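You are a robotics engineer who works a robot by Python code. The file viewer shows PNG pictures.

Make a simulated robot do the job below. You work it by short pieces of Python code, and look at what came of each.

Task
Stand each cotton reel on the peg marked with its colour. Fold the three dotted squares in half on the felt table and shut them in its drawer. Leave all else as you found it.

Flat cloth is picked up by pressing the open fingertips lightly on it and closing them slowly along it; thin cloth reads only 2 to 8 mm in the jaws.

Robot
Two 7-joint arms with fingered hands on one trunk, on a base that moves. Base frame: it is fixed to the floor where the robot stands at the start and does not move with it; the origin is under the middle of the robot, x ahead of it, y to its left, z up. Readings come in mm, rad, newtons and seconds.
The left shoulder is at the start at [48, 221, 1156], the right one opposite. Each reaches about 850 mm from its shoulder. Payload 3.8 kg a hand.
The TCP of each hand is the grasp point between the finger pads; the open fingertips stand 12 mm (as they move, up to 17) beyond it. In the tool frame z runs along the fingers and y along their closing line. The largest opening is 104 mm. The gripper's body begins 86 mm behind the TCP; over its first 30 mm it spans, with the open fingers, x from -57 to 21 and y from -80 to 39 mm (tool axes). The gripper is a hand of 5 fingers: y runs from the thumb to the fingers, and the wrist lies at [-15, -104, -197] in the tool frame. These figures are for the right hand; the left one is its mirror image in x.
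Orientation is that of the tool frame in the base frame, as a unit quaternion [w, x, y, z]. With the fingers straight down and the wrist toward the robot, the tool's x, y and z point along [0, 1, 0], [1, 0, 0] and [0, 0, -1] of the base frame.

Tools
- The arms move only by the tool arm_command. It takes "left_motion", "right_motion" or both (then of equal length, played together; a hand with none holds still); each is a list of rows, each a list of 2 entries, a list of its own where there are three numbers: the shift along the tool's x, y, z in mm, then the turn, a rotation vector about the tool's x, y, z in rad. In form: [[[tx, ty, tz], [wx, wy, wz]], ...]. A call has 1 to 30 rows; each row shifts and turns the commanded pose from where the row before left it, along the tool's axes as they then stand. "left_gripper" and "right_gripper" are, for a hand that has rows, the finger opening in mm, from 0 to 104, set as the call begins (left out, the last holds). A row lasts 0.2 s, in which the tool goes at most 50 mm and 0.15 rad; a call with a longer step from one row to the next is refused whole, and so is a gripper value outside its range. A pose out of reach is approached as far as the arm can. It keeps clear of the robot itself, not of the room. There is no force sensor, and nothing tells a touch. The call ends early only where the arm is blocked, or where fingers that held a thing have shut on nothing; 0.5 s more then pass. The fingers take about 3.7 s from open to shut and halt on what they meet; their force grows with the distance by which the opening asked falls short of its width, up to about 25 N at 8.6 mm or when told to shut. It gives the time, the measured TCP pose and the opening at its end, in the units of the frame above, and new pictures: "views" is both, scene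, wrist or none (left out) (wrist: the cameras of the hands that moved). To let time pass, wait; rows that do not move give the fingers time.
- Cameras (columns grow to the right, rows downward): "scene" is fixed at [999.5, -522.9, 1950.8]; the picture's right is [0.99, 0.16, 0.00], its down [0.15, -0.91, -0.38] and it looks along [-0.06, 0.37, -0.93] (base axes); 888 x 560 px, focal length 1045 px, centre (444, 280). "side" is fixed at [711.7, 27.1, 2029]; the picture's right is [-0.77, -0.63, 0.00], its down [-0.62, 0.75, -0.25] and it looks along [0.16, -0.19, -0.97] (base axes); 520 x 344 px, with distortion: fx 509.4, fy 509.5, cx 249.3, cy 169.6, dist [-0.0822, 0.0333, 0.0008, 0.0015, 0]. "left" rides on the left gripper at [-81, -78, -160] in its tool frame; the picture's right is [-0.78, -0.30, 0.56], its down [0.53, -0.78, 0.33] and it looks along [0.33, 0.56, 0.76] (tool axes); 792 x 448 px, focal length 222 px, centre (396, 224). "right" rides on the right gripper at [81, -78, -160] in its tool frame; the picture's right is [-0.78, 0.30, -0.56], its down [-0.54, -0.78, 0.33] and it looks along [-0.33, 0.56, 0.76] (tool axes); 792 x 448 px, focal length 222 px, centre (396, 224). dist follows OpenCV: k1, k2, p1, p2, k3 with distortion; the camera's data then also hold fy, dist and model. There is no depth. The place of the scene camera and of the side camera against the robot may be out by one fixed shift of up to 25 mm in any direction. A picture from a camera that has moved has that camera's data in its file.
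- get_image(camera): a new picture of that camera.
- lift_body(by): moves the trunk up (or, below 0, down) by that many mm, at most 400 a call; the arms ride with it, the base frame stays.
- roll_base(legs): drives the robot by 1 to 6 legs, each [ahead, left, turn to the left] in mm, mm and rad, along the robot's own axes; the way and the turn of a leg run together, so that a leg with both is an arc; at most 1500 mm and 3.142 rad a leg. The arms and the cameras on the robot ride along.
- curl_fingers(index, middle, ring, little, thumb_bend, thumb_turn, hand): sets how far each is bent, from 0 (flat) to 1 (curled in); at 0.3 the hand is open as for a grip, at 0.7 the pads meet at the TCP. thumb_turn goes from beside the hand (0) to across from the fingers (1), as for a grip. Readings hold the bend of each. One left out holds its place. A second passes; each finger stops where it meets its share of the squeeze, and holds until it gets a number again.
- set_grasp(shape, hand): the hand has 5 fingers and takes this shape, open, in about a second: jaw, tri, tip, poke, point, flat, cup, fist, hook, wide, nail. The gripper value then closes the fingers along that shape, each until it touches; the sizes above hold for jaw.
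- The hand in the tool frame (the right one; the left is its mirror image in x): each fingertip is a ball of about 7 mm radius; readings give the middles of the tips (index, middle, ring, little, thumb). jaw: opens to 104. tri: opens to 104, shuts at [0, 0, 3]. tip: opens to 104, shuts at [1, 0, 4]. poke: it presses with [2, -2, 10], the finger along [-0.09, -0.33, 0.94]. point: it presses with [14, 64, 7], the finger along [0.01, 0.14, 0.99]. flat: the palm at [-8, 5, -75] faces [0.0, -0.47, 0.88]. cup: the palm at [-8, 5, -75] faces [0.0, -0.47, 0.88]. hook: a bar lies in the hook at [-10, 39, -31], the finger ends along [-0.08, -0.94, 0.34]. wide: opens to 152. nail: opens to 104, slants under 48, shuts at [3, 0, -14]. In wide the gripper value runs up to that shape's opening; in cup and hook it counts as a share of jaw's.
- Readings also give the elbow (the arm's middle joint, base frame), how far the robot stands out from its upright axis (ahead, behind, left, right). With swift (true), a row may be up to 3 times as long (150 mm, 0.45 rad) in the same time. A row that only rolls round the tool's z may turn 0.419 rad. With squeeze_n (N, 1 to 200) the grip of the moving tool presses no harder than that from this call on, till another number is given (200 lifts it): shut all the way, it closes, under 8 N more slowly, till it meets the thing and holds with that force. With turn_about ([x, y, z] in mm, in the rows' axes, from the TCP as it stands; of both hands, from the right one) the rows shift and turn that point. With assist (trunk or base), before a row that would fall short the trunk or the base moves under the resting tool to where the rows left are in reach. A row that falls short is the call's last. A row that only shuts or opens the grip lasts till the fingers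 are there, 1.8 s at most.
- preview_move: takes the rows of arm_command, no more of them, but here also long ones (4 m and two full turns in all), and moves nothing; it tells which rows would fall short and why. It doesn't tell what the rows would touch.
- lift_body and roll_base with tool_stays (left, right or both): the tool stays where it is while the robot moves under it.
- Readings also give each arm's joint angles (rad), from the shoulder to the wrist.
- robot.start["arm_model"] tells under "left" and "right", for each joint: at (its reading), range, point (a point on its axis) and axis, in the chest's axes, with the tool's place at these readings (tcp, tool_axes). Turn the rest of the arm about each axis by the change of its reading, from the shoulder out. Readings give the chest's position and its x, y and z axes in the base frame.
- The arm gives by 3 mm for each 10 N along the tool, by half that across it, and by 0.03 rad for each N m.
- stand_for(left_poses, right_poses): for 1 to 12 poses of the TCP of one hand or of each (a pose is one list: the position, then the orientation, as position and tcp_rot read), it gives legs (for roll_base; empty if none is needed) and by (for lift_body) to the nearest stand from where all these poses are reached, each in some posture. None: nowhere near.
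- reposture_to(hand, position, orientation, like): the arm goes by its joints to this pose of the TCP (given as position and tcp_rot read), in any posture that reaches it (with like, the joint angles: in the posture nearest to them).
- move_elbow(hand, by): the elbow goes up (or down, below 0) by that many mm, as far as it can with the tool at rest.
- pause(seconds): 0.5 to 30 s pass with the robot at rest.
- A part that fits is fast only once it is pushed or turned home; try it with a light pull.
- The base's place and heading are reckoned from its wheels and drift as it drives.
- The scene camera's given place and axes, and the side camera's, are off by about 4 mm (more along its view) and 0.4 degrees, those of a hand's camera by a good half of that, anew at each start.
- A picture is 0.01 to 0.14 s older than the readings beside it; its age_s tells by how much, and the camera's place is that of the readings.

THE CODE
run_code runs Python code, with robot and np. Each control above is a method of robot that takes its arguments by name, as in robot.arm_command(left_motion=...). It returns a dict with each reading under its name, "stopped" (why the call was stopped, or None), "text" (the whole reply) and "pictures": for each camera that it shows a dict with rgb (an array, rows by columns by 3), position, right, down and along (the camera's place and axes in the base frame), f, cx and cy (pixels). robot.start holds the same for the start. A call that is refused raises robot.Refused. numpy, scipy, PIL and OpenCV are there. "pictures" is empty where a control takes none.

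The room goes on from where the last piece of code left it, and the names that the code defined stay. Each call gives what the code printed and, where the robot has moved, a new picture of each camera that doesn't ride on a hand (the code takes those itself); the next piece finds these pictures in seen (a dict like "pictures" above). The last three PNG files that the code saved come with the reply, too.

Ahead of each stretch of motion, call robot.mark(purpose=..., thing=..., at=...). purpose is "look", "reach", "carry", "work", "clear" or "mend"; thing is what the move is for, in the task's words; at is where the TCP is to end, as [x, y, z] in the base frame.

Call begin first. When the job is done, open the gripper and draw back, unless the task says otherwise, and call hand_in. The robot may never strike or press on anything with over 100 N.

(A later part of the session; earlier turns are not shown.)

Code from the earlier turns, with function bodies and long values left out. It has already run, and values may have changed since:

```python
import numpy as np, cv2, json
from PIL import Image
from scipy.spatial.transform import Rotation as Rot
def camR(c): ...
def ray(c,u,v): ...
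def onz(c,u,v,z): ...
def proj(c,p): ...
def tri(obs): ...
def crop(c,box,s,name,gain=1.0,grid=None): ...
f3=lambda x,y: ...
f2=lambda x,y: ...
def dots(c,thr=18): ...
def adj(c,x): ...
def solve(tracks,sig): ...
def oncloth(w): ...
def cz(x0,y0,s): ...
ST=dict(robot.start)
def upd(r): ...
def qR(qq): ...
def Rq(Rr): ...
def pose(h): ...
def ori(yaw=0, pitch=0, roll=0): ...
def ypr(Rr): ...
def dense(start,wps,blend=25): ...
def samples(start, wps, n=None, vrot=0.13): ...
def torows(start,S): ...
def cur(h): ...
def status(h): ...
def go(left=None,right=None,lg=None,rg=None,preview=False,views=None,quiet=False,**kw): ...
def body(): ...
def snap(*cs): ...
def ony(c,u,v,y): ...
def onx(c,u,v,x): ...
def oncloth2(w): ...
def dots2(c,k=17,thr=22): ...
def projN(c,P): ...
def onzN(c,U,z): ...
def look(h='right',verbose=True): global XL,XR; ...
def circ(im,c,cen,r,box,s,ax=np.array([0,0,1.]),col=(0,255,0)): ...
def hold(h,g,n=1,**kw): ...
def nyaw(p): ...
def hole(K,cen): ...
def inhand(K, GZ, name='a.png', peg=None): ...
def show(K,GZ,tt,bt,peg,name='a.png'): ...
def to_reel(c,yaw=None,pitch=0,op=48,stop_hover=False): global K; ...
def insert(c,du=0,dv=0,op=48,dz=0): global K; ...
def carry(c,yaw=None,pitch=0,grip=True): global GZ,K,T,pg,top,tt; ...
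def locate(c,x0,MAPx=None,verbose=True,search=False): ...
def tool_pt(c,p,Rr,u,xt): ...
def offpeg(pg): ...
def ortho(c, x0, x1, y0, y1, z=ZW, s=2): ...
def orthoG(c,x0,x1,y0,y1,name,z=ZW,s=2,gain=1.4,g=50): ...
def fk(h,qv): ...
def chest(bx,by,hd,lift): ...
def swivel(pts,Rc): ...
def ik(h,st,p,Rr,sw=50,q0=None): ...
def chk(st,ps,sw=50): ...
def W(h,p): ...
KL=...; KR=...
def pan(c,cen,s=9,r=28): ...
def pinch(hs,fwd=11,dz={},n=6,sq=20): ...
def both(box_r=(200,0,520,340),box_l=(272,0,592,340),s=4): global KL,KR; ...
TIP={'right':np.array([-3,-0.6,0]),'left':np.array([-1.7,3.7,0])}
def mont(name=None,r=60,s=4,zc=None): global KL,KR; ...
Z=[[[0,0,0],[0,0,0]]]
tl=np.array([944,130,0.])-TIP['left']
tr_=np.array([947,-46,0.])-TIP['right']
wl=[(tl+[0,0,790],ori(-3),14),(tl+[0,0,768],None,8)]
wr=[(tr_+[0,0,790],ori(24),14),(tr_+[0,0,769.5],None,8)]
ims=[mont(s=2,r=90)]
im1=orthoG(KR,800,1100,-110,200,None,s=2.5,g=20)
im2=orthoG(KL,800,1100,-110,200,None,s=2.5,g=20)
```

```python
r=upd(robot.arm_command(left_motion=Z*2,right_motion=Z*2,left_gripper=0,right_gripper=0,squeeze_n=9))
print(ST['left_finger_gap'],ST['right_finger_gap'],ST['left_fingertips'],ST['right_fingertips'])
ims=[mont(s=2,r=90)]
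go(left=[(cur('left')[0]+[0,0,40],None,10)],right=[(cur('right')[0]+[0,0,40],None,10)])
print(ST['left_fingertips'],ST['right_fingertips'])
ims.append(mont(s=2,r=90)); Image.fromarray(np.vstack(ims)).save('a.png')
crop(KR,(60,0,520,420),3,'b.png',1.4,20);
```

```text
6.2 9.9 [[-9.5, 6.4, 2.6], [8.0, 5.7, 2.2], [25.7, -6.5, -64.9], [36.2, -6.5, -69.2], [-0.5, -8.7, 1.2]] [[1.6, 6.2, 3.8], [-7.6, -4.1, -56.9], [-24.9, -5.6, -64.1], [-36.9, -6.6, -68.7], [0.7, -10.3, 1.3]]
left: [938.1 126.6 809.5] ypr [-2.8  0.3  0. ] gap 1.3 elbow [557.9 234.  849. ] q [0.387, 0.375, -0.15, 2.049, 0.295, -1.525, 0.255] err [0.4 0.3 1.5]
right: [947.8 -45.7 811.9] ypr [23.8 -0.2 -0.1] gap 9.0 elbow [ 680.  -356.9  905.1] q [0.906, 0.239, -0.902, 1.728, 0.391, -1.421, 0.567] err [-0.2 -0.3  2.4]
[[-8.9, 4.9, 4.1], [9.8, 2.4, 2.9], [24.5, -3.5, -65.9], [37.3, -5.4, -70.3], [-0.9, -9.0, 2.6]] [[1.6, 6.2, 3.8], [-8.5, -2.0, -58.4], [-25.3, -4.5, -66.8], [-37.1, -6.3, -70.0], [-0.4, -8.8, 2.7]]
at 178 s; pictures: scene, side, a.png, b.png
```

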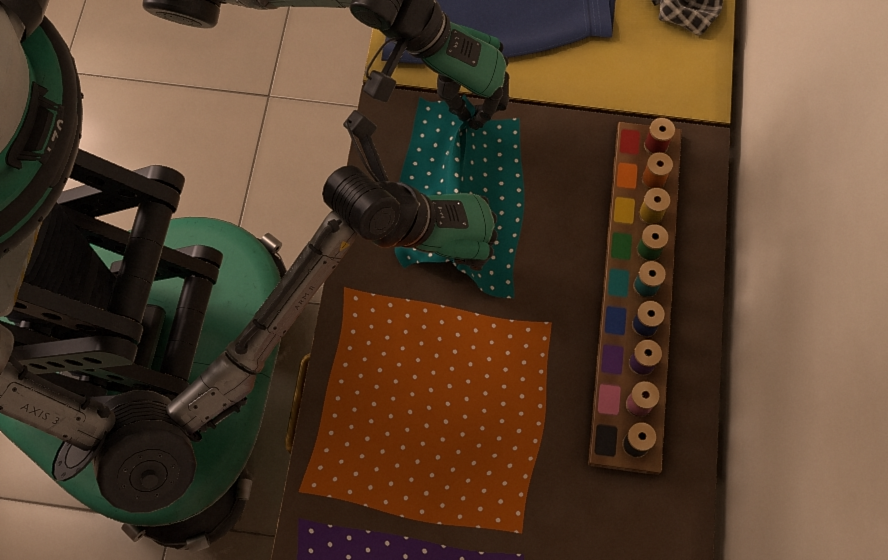

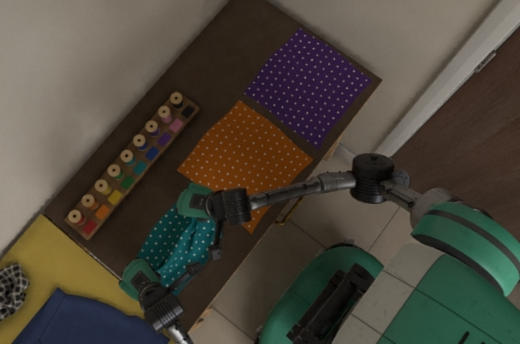

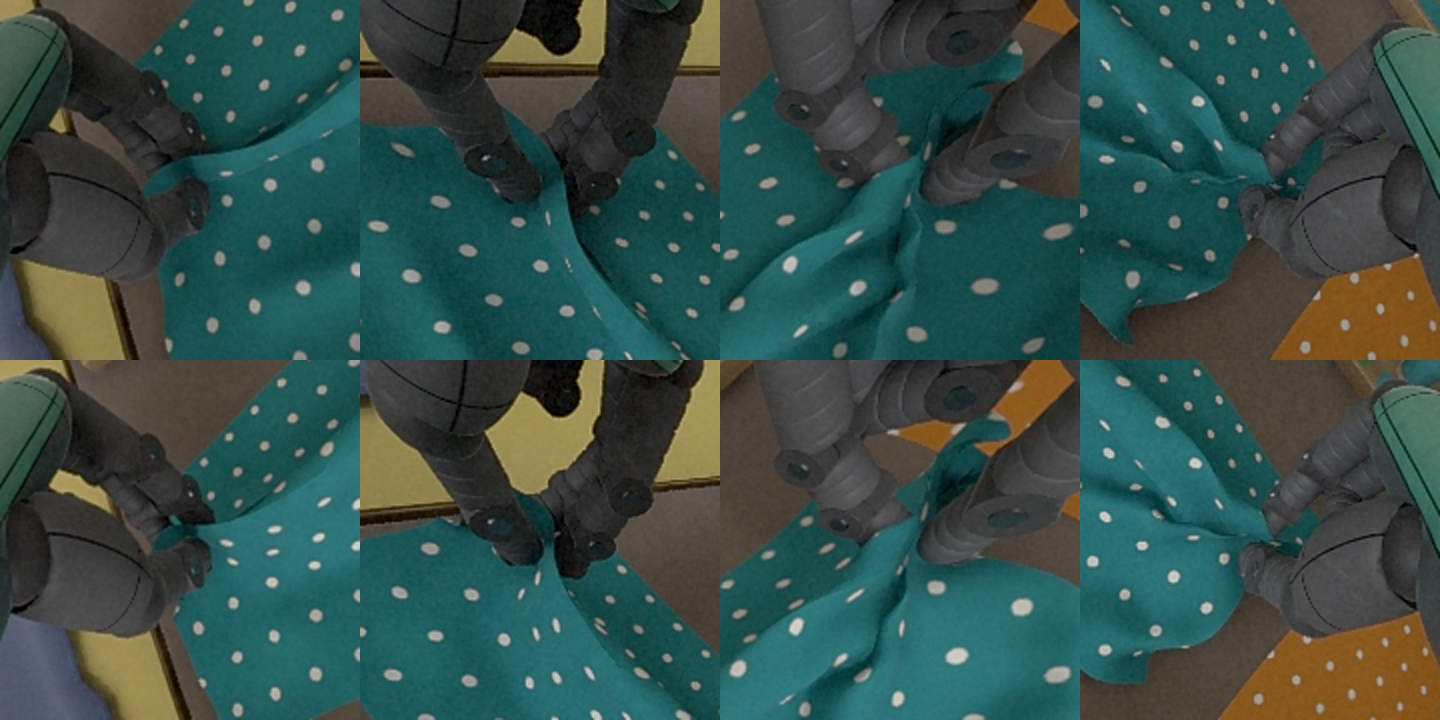

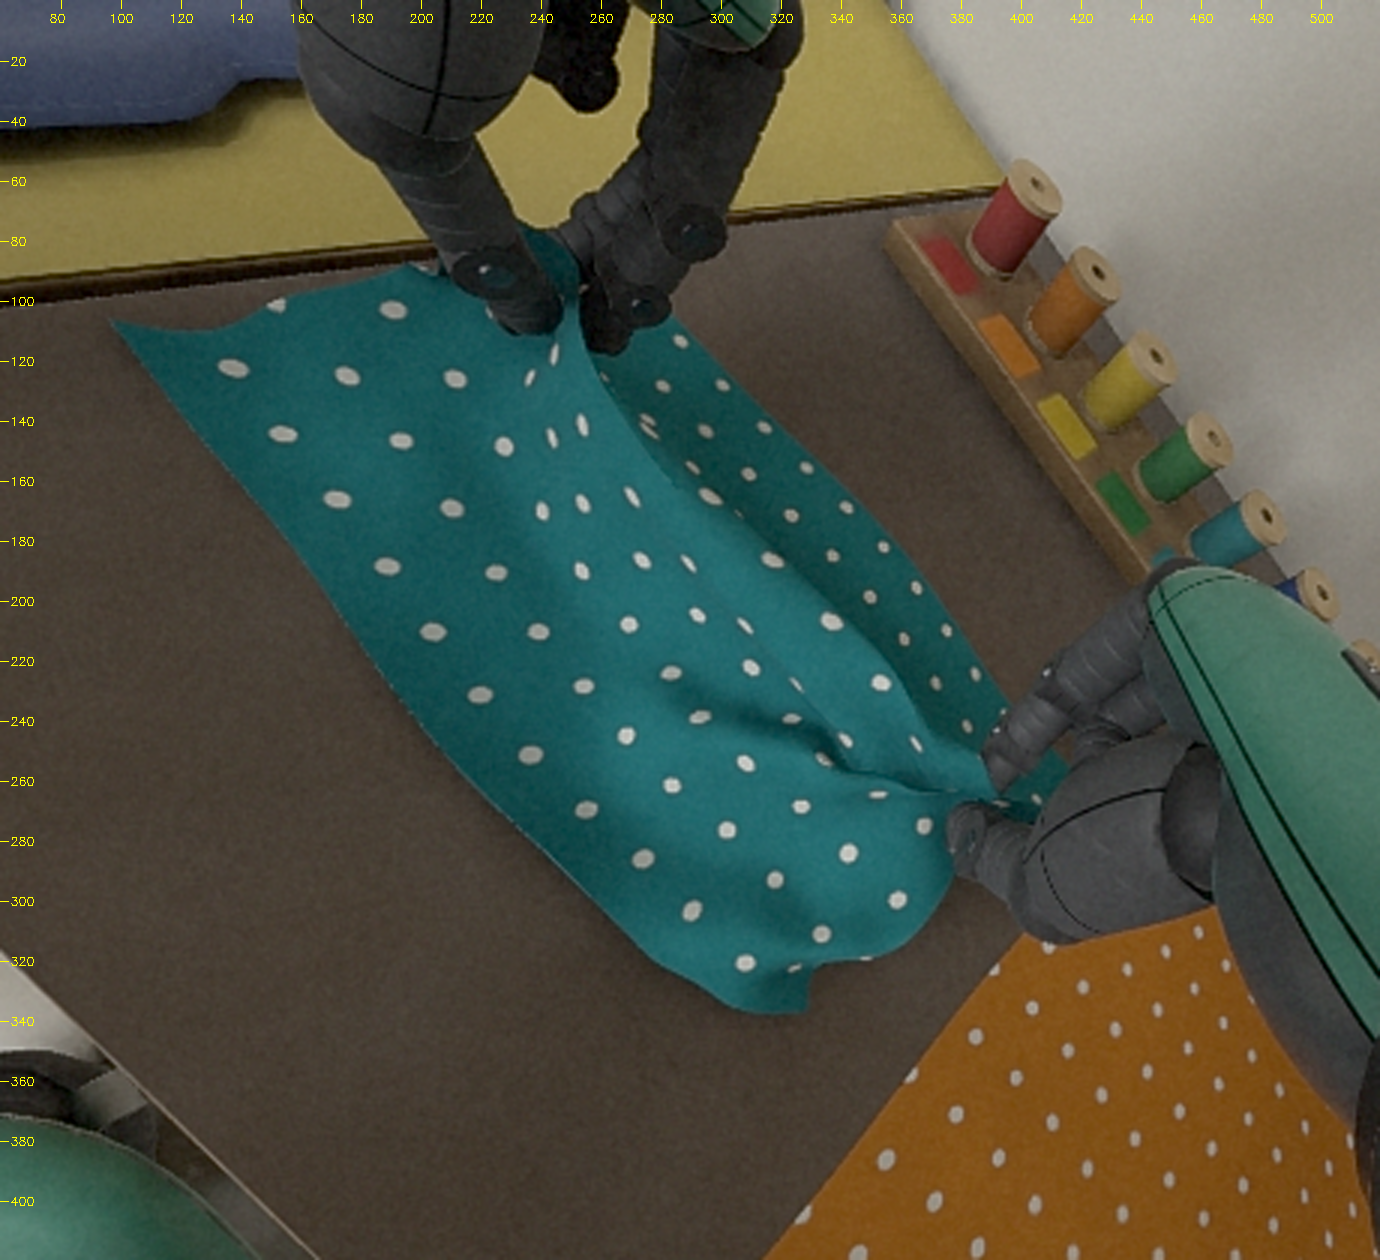

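```python
pl=cur('left')[0]; pr=cur('right')[0]
go(left=[(pl+[3,2,55],None,16),(pl+[20,4,85],None,16),(pl+[68,4,88],None,16)],right=[(pr+[-2,-2,55],None,16),(pr+[12,-4,85],None,16),(pr+[60,-4,88],None,16)])
mont('a.png',s=2,r=110)
crop(KR,(60,0,520,420),3,'b.png',1.4,20);
```

```text
left: [1005.9  129.7  898.2] ypr [-2.9  0.1  0.1] gap 1.1 elbow [651.1 223.1 895.1] q [0.766, 0.337, -0.183, 1.822, 0.351, -1.677, 0.215] err [ 0.2 -0.6  2.2]
right: [1008.4  -48.7  900.3] ypr [23.8 -0.4 -0.1] gap 9.0 elbow [ 730.9 -340.1  968. ] q [1.182, 0.178, -0.862, 1.525, 0.576, -1.477, 0.494] err [0.4 0.7 2.8]
at 181 s; pictures: scene, side, a.png, b.png
```

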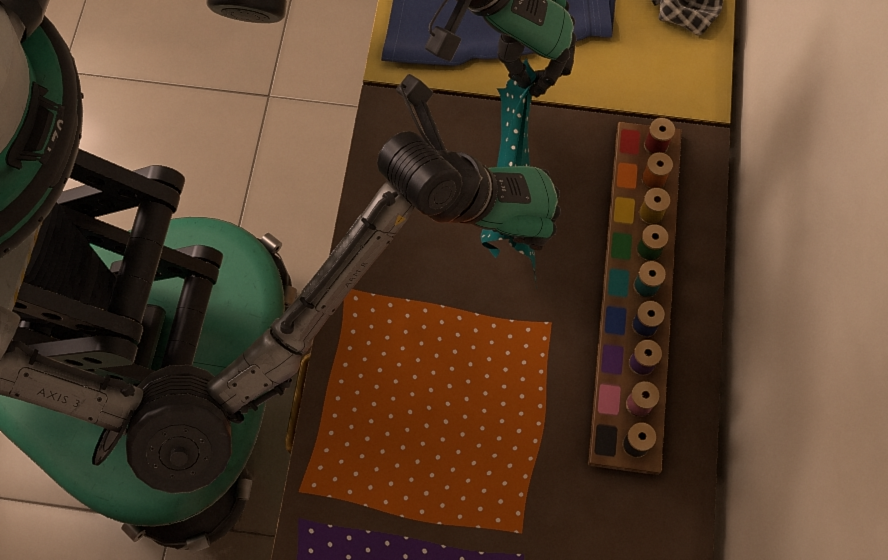

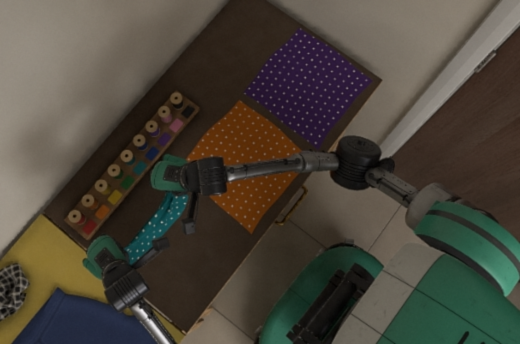

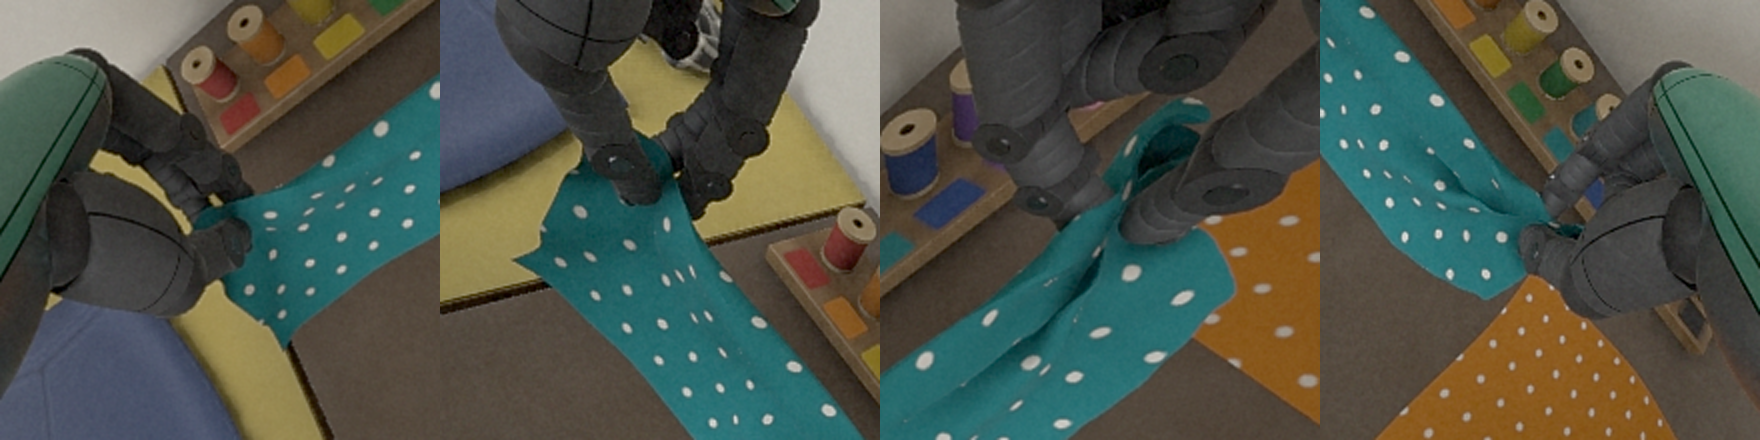

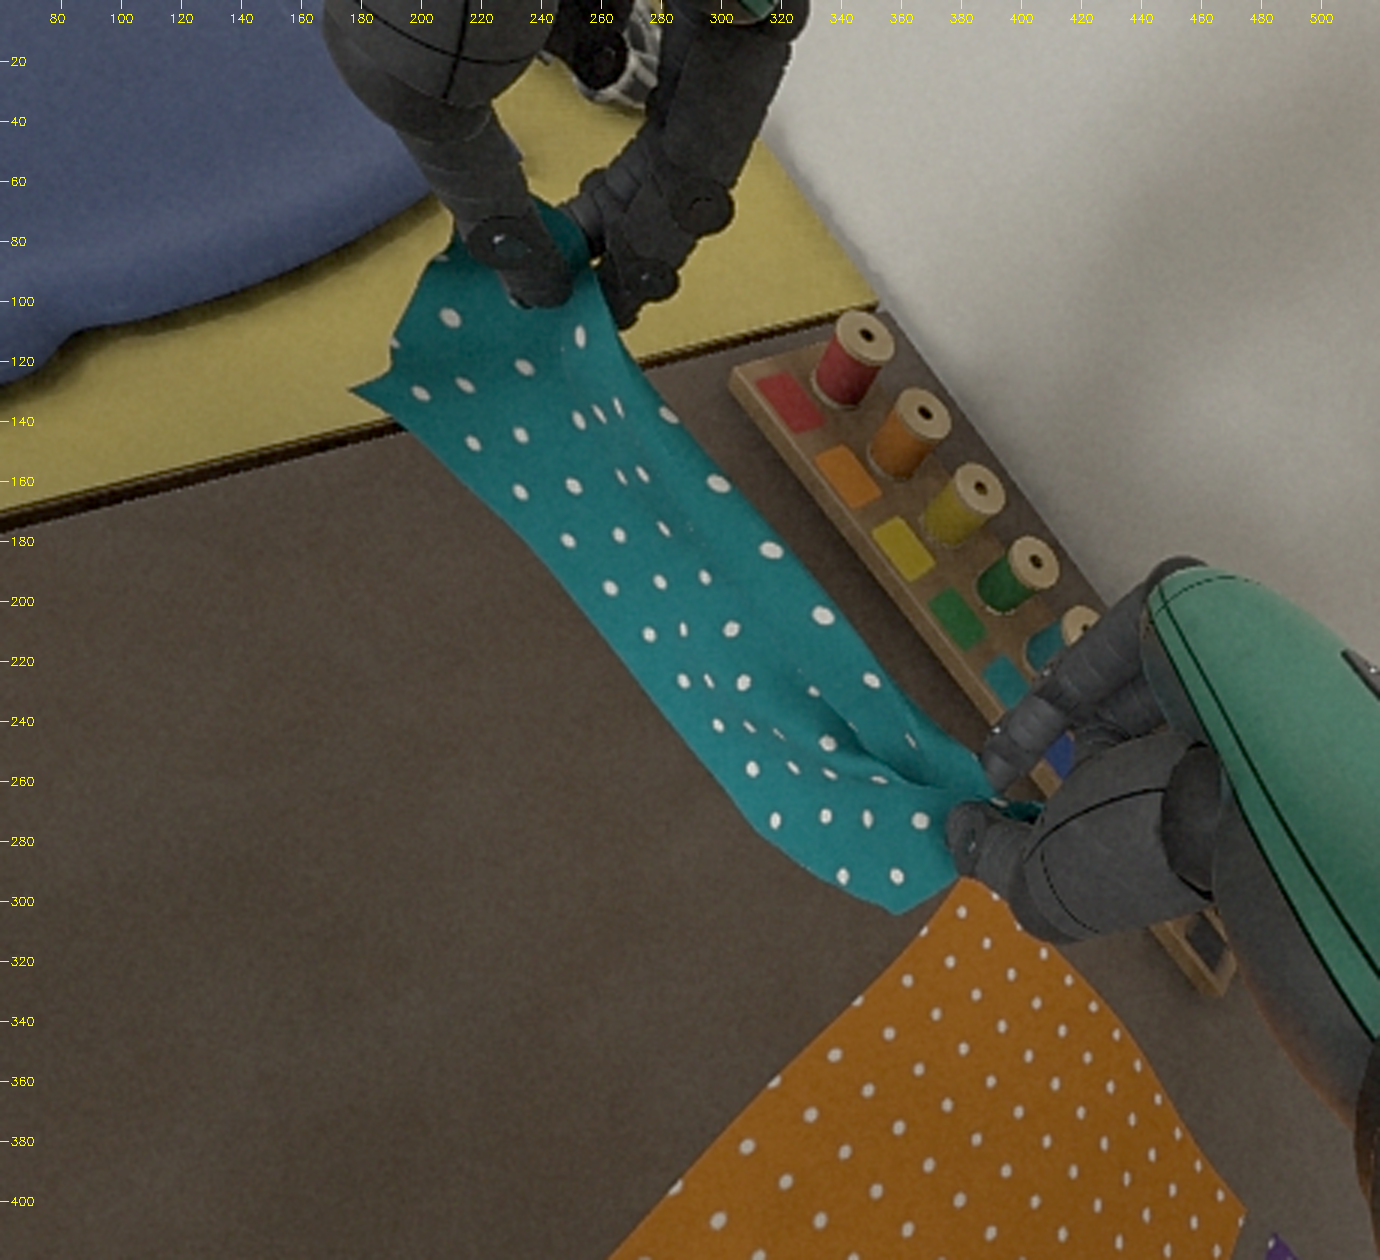

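```python
robot.mark(purpose='work',thing='teal dotted square',at=[872,-50,779])
def lay(dx,z0s,pitch,yaws,v=13):
    W_={}
    for h in('left','right'):
        p=cur(h)[0]; w=[]
        for (fx,z,fp) in z0s: w.append((np.array([p[0]+dx*fx,p[1],z]),Rot.from_euler('y',-pitch*fp,degrees=True)*ori(yaws[h]),v))
        W_[h]=w
    return W_
w=lay(-136,[(0.12,872,.1),(0.38,848,.3),(0.72,812,.7),(0.92,788,.9),(1,780,1)],22,{'left':-3,'right':24})
r=go(**w,preview=True)
if 'every row is in reach' in r['text']:
    go(**w); mont('a.png',s=2,r=110)
    crop(KR,(60,0,520,420),3,'b.png',1.4,20)
    im1=orthoG(KR,800,1100,-110,200,None,s=2.5,g=20); im2=orthoG(KL,800,1100,-110,200,None,s=2.5,g=20)
    Image.fromarray(np.hstack([im1,im2])).save('c.png')
```

```text
14 rows; every row is in reach
left fingertips at the last pose, as now bent (base frame): [[876.0, 121.0, 780.0], [875.0, 139.0, 781.0], [843.0, 155.0, 842.0], [840.0, 167.0, 847.0], [863.0, 130.0, 777.0]]
right fingertips at the last pose, as now bent (base frame): [[877.0, -46.0, 781.0], [852.0, -58.0, 837.0], [852.0, -75.0, 846.0], [855.0, -86.0, 851.0], [865.0, -53.0, 777.0]]
left: [870.3 130.4 781.7] ypr [-2.8 22.3  1. ] gap 1.0 elbow [391.2 237.1 850.1] q [-0.236, 0.375, -0.04, 2.361, 0.038, -0.89, 0.316] err [0.6 0.1 1.7]
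right: [870.7 -49.1 783.2] ypr [25.6 19.9 -9.3] gap 9.0 elbow [ 619.8 -415.9  878. ] q [0.7, 0.461, -1.194, 2.096, -0.195, -1.276, 0.883] err [-1.3  0.3  3.2]
at 184 s; pictures: scene, side, a.png, b.png, c.png
```

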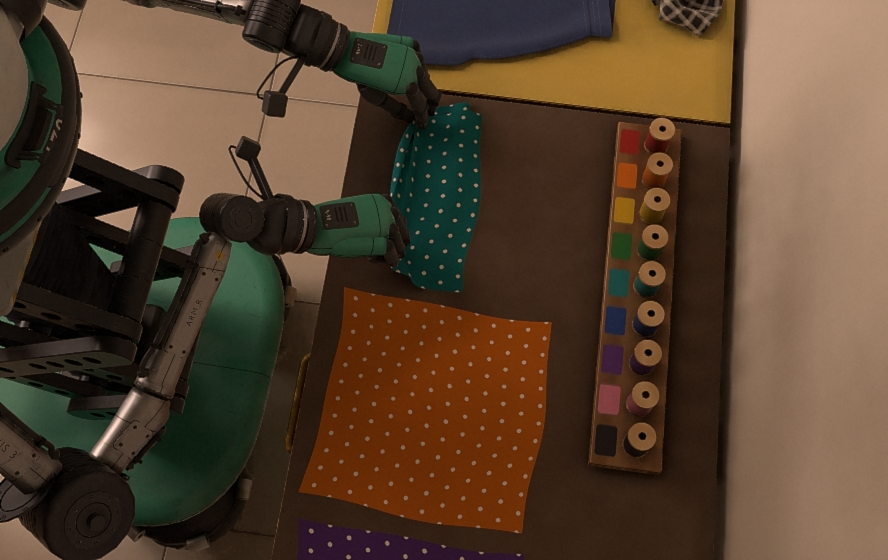

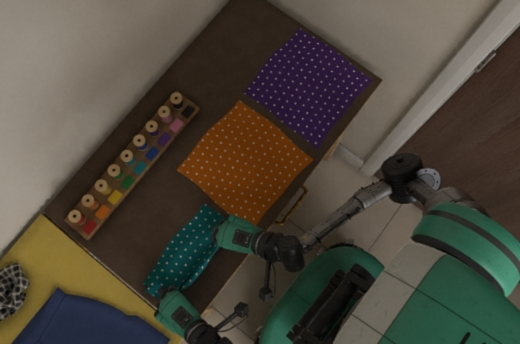

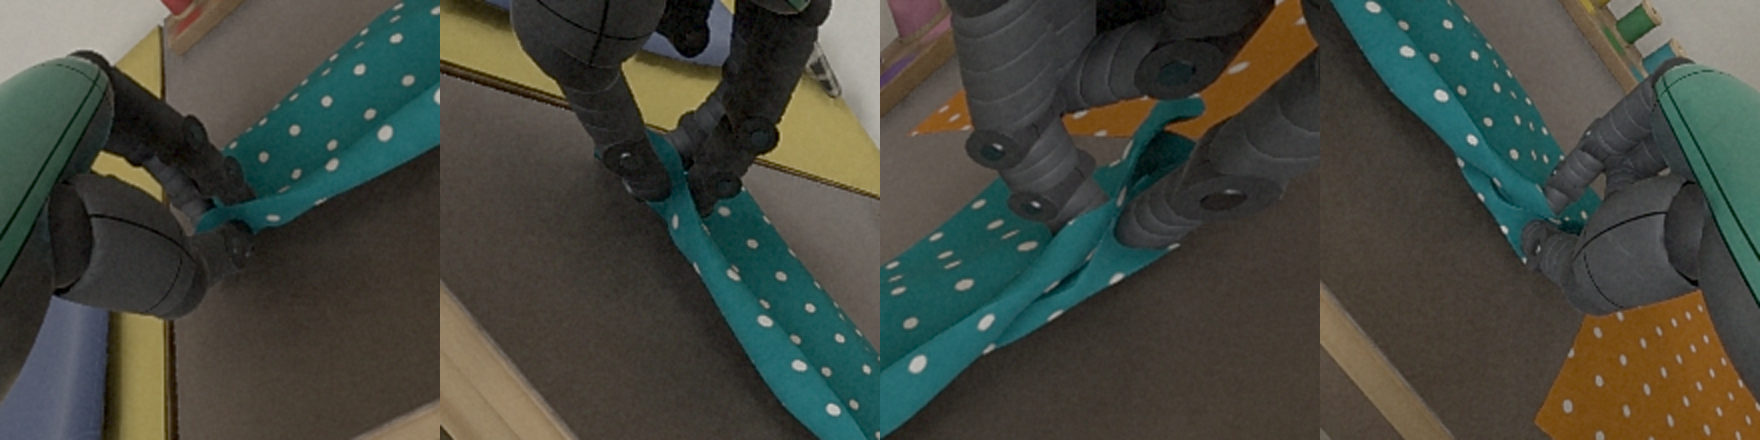

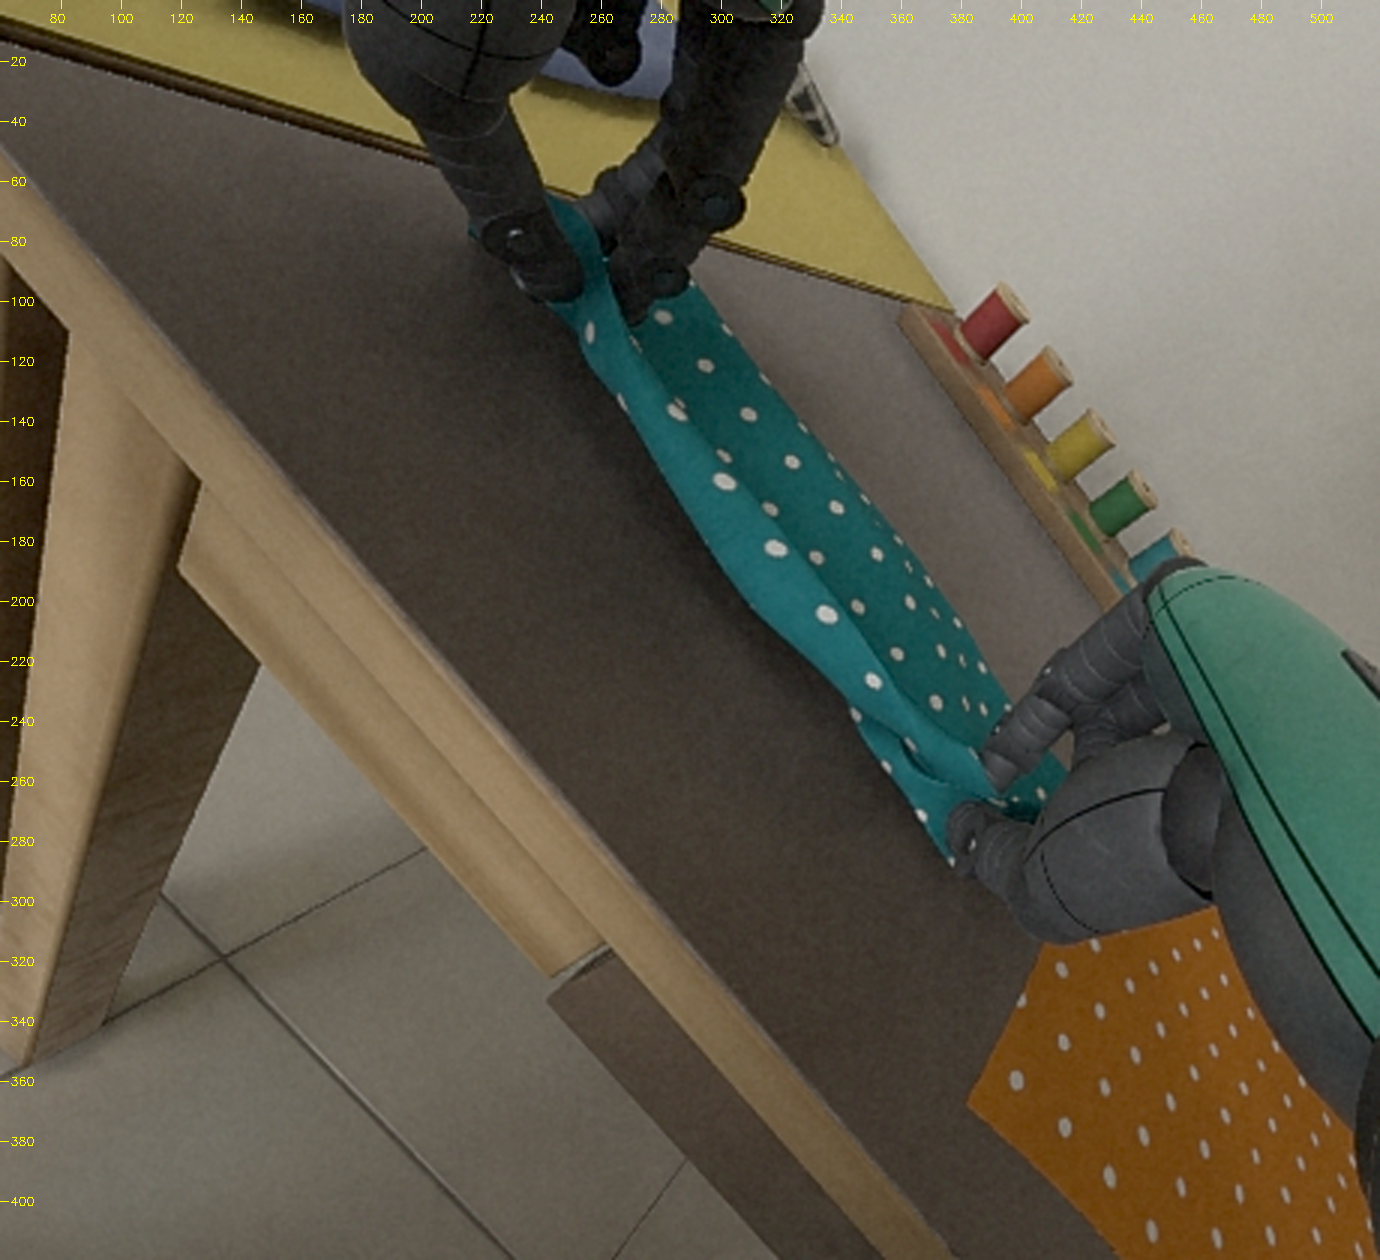

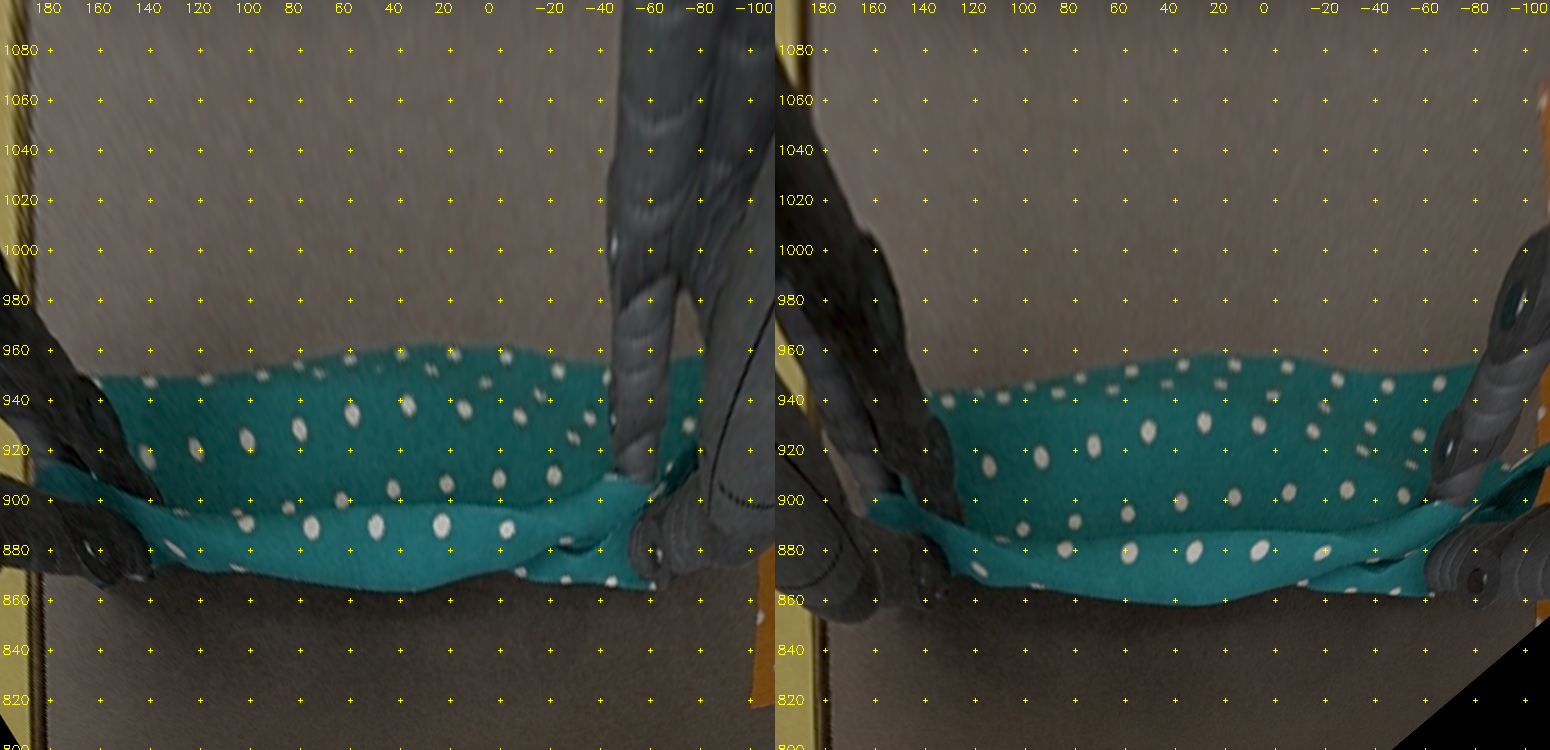

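```python
c=snap('scene','side'); 
crop(c['scene'],(360,70,520,310),5,'a.png',1.6,20); crop(c['side'],(125,180,260,320),8,'b.png',1.6,10);
```

```text
at 184 s; pictures: a.png, b.png
```

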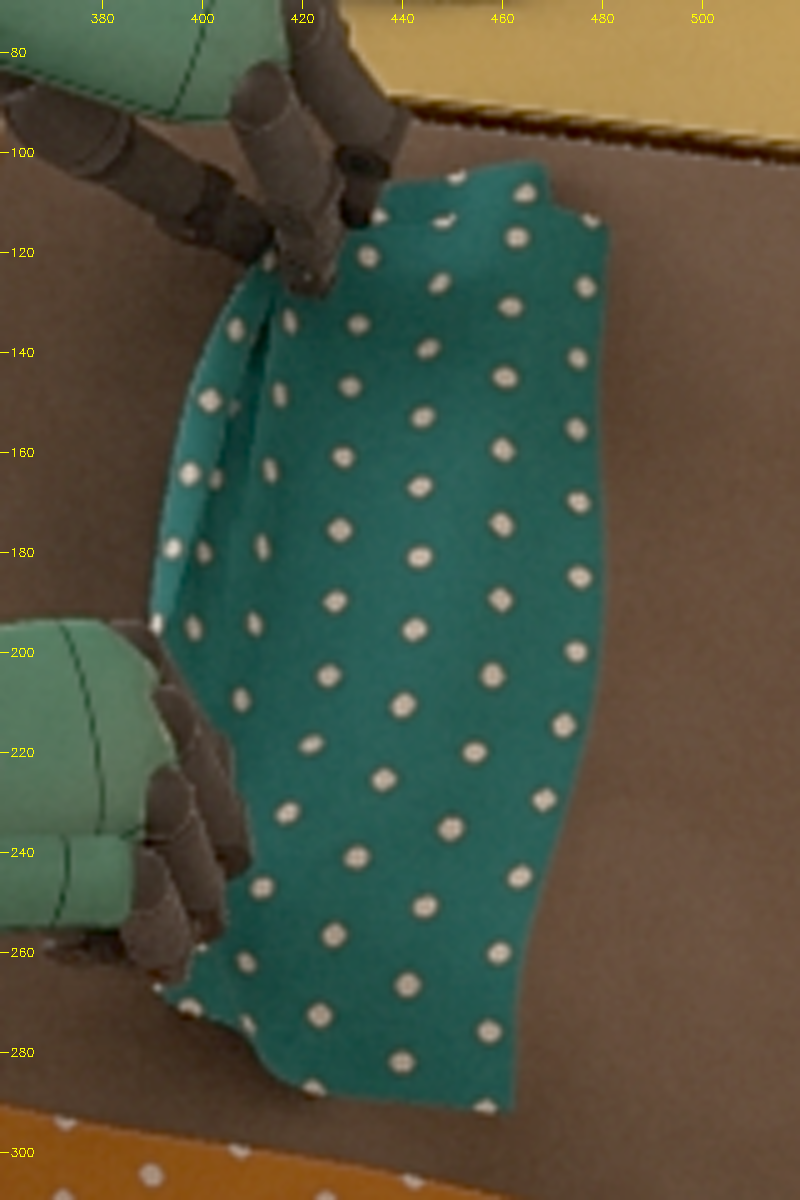

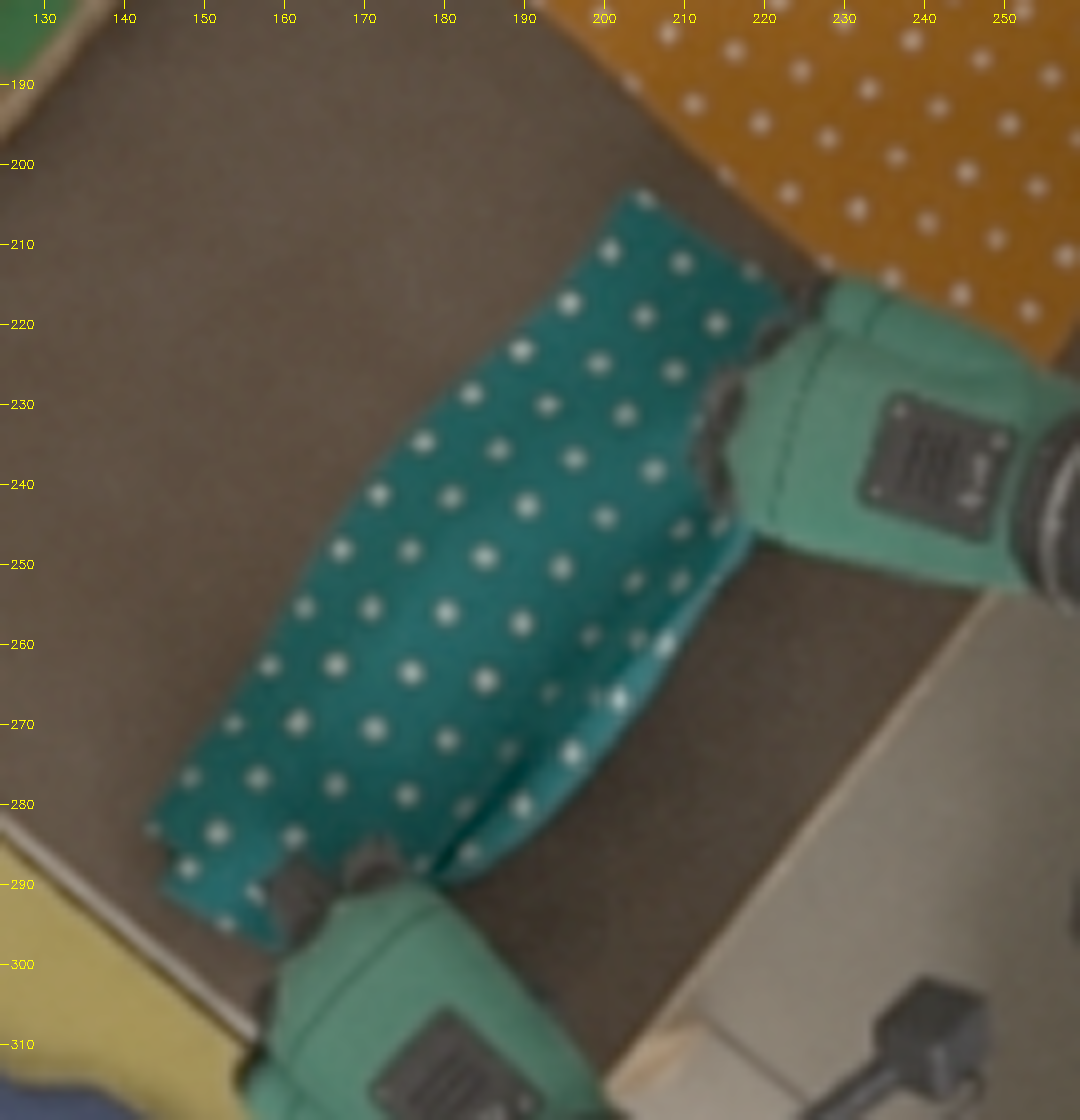

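```python
go(left=[(cur('left')[0]+[-25,0,-2],None,6)],right=[(cur('right')[0]+[-25,0,-1],None,6)])
c=snap('scene','side'); 
crop(c['scene'],(340,70,500,310),5,'a.png',1.6,20); mont('b.png',s=2,r=110);
```

```text
left: [845.3 129.8 779.8] ypr [-2.8 22.2  1. ] gap 1.0 elbow [363.  234.9 860.1] q [-0.342, 0.367, -0.019, 2.424, 0.016, -0.855, 0.321] err [ 0.6 -0.5  1.8]
right: [846.7 -49.8 781.5] ypr [25.6 20.  -9.2] gap 9.0 elbow [ 608.9 -419.9  873. ] q [0.656, 0.475, -1.218, 2.155, -0.246, -1.314, 0.897] err [-0.3 -0.4  2.5]
at 186 s; pictures: scene, side, a.png, b.png
```

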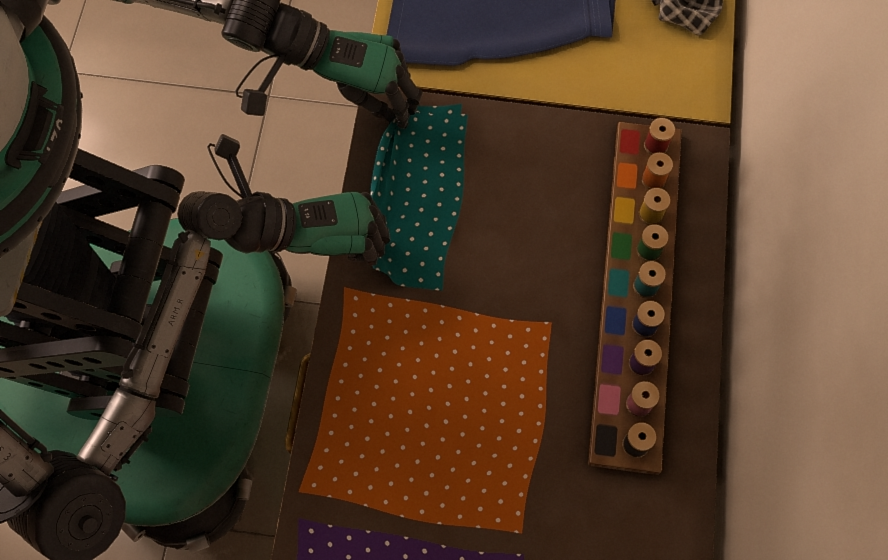

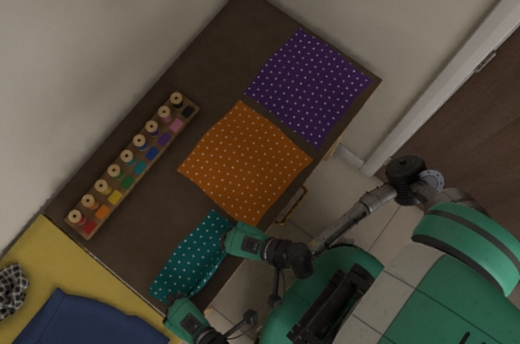

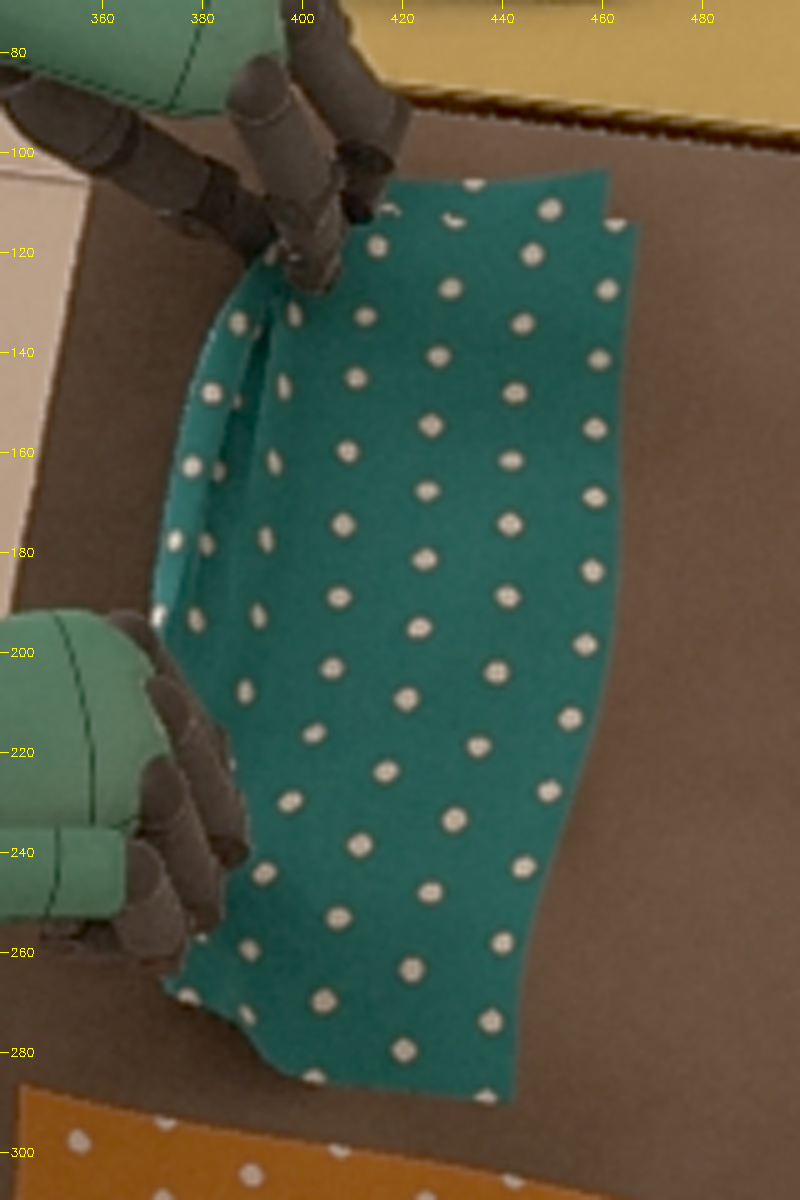

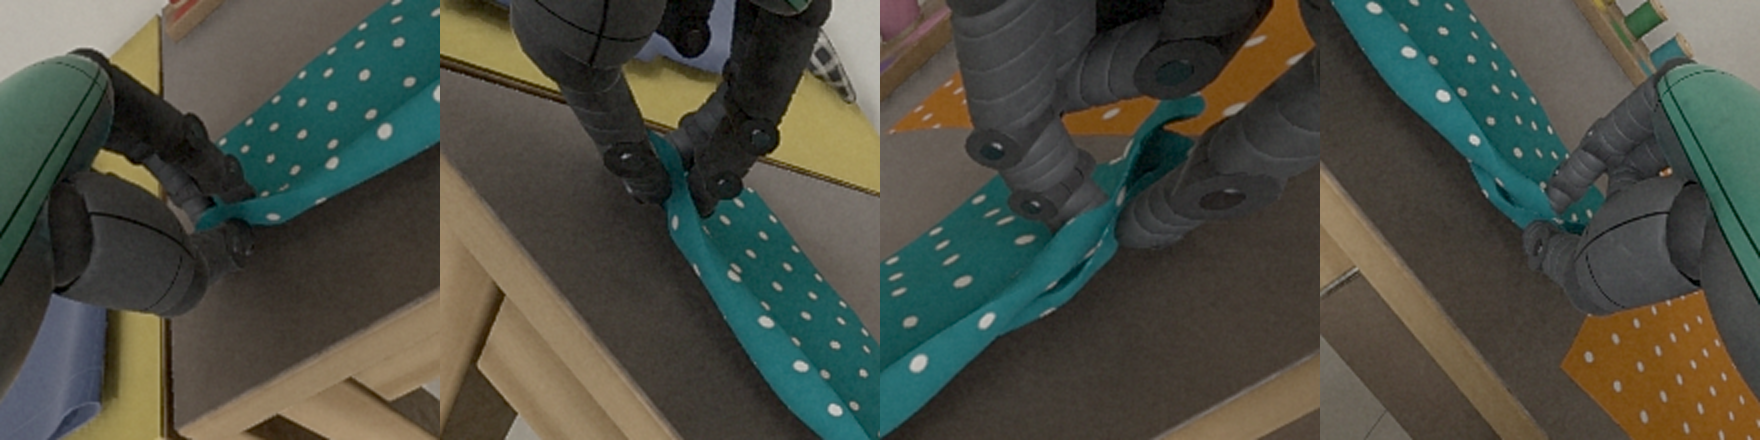

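```python
robot.mark(purpose='clear',thing='teal dotted square',at=[820,-50,830])
pl=cur('left')[0]; pr=cur('right')[0]
wl=[(pl+[-14,0,4],ori(-3,14),3),(pl+[-30,0,8],ori(-3,8),8),(pl+[-30,0,50],ori(-5,0),20)]
wr=[(pr+[-14,0,4],ori(24,14),3),(pr+[-30,0,8],ori(24,8),8),(pr+[-30,0,50],ori(24,0),20)]
r=go(left=wl,right=wr,preview=True)
if 'every row is in reach' in r['text']:
    go(left=wl,right=wr,lg=30,rg=30)
    c=snap('scene','side'); crop(c['scene'],(330,70,490,310),5,'a.png',1.6,20); mont()
    crop(KR,(130,0,520,380),3,'b.png',1.4,20); crop(KL,(272,0,700,380),3,'c.png',1.4,20)
```

```text
10 rows; every row is in reach
left fingertips at the last pose, as now bent (base frame): [[819.0, 121.0, 826.0], [819.0, 139.0, 827.0], [813.0, 156.0, 896.0], [813.0, 168.0, 901.0], [806.0, 130.0, 828.0]]
right fingertips at the last pose, as now bent (base frame): [[822.0, -46.0, 829.0], [818.0, -58.0, 890.0], [823.0, -75.0, 898.0], [827.0, -86.0, 902.0], [808.0, -53.0, 830.0]]
left: [815.  130.1 829.4] ypr [-4.9 -0.   0.2] gap 30.4 elbow [458.3 266.1 849.9] q [0.009, 0.482, 0.002, 2.505, 0.372, -1.606, 0.312] err [ 0.3 -0.2  1.4]
right: [816.6 -49.3 832. ] ypr [23.8  0.1 -0.1] gap 32.6 elbow [ 648. -391.  886.] q [0.787, 0.363, -1.025, 2.203, 0.3, -1.662, 0.798] err [-0.4  0.1  3. ]
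at 188 s; pictures: scene, side, a.png, b.png, c.png
```

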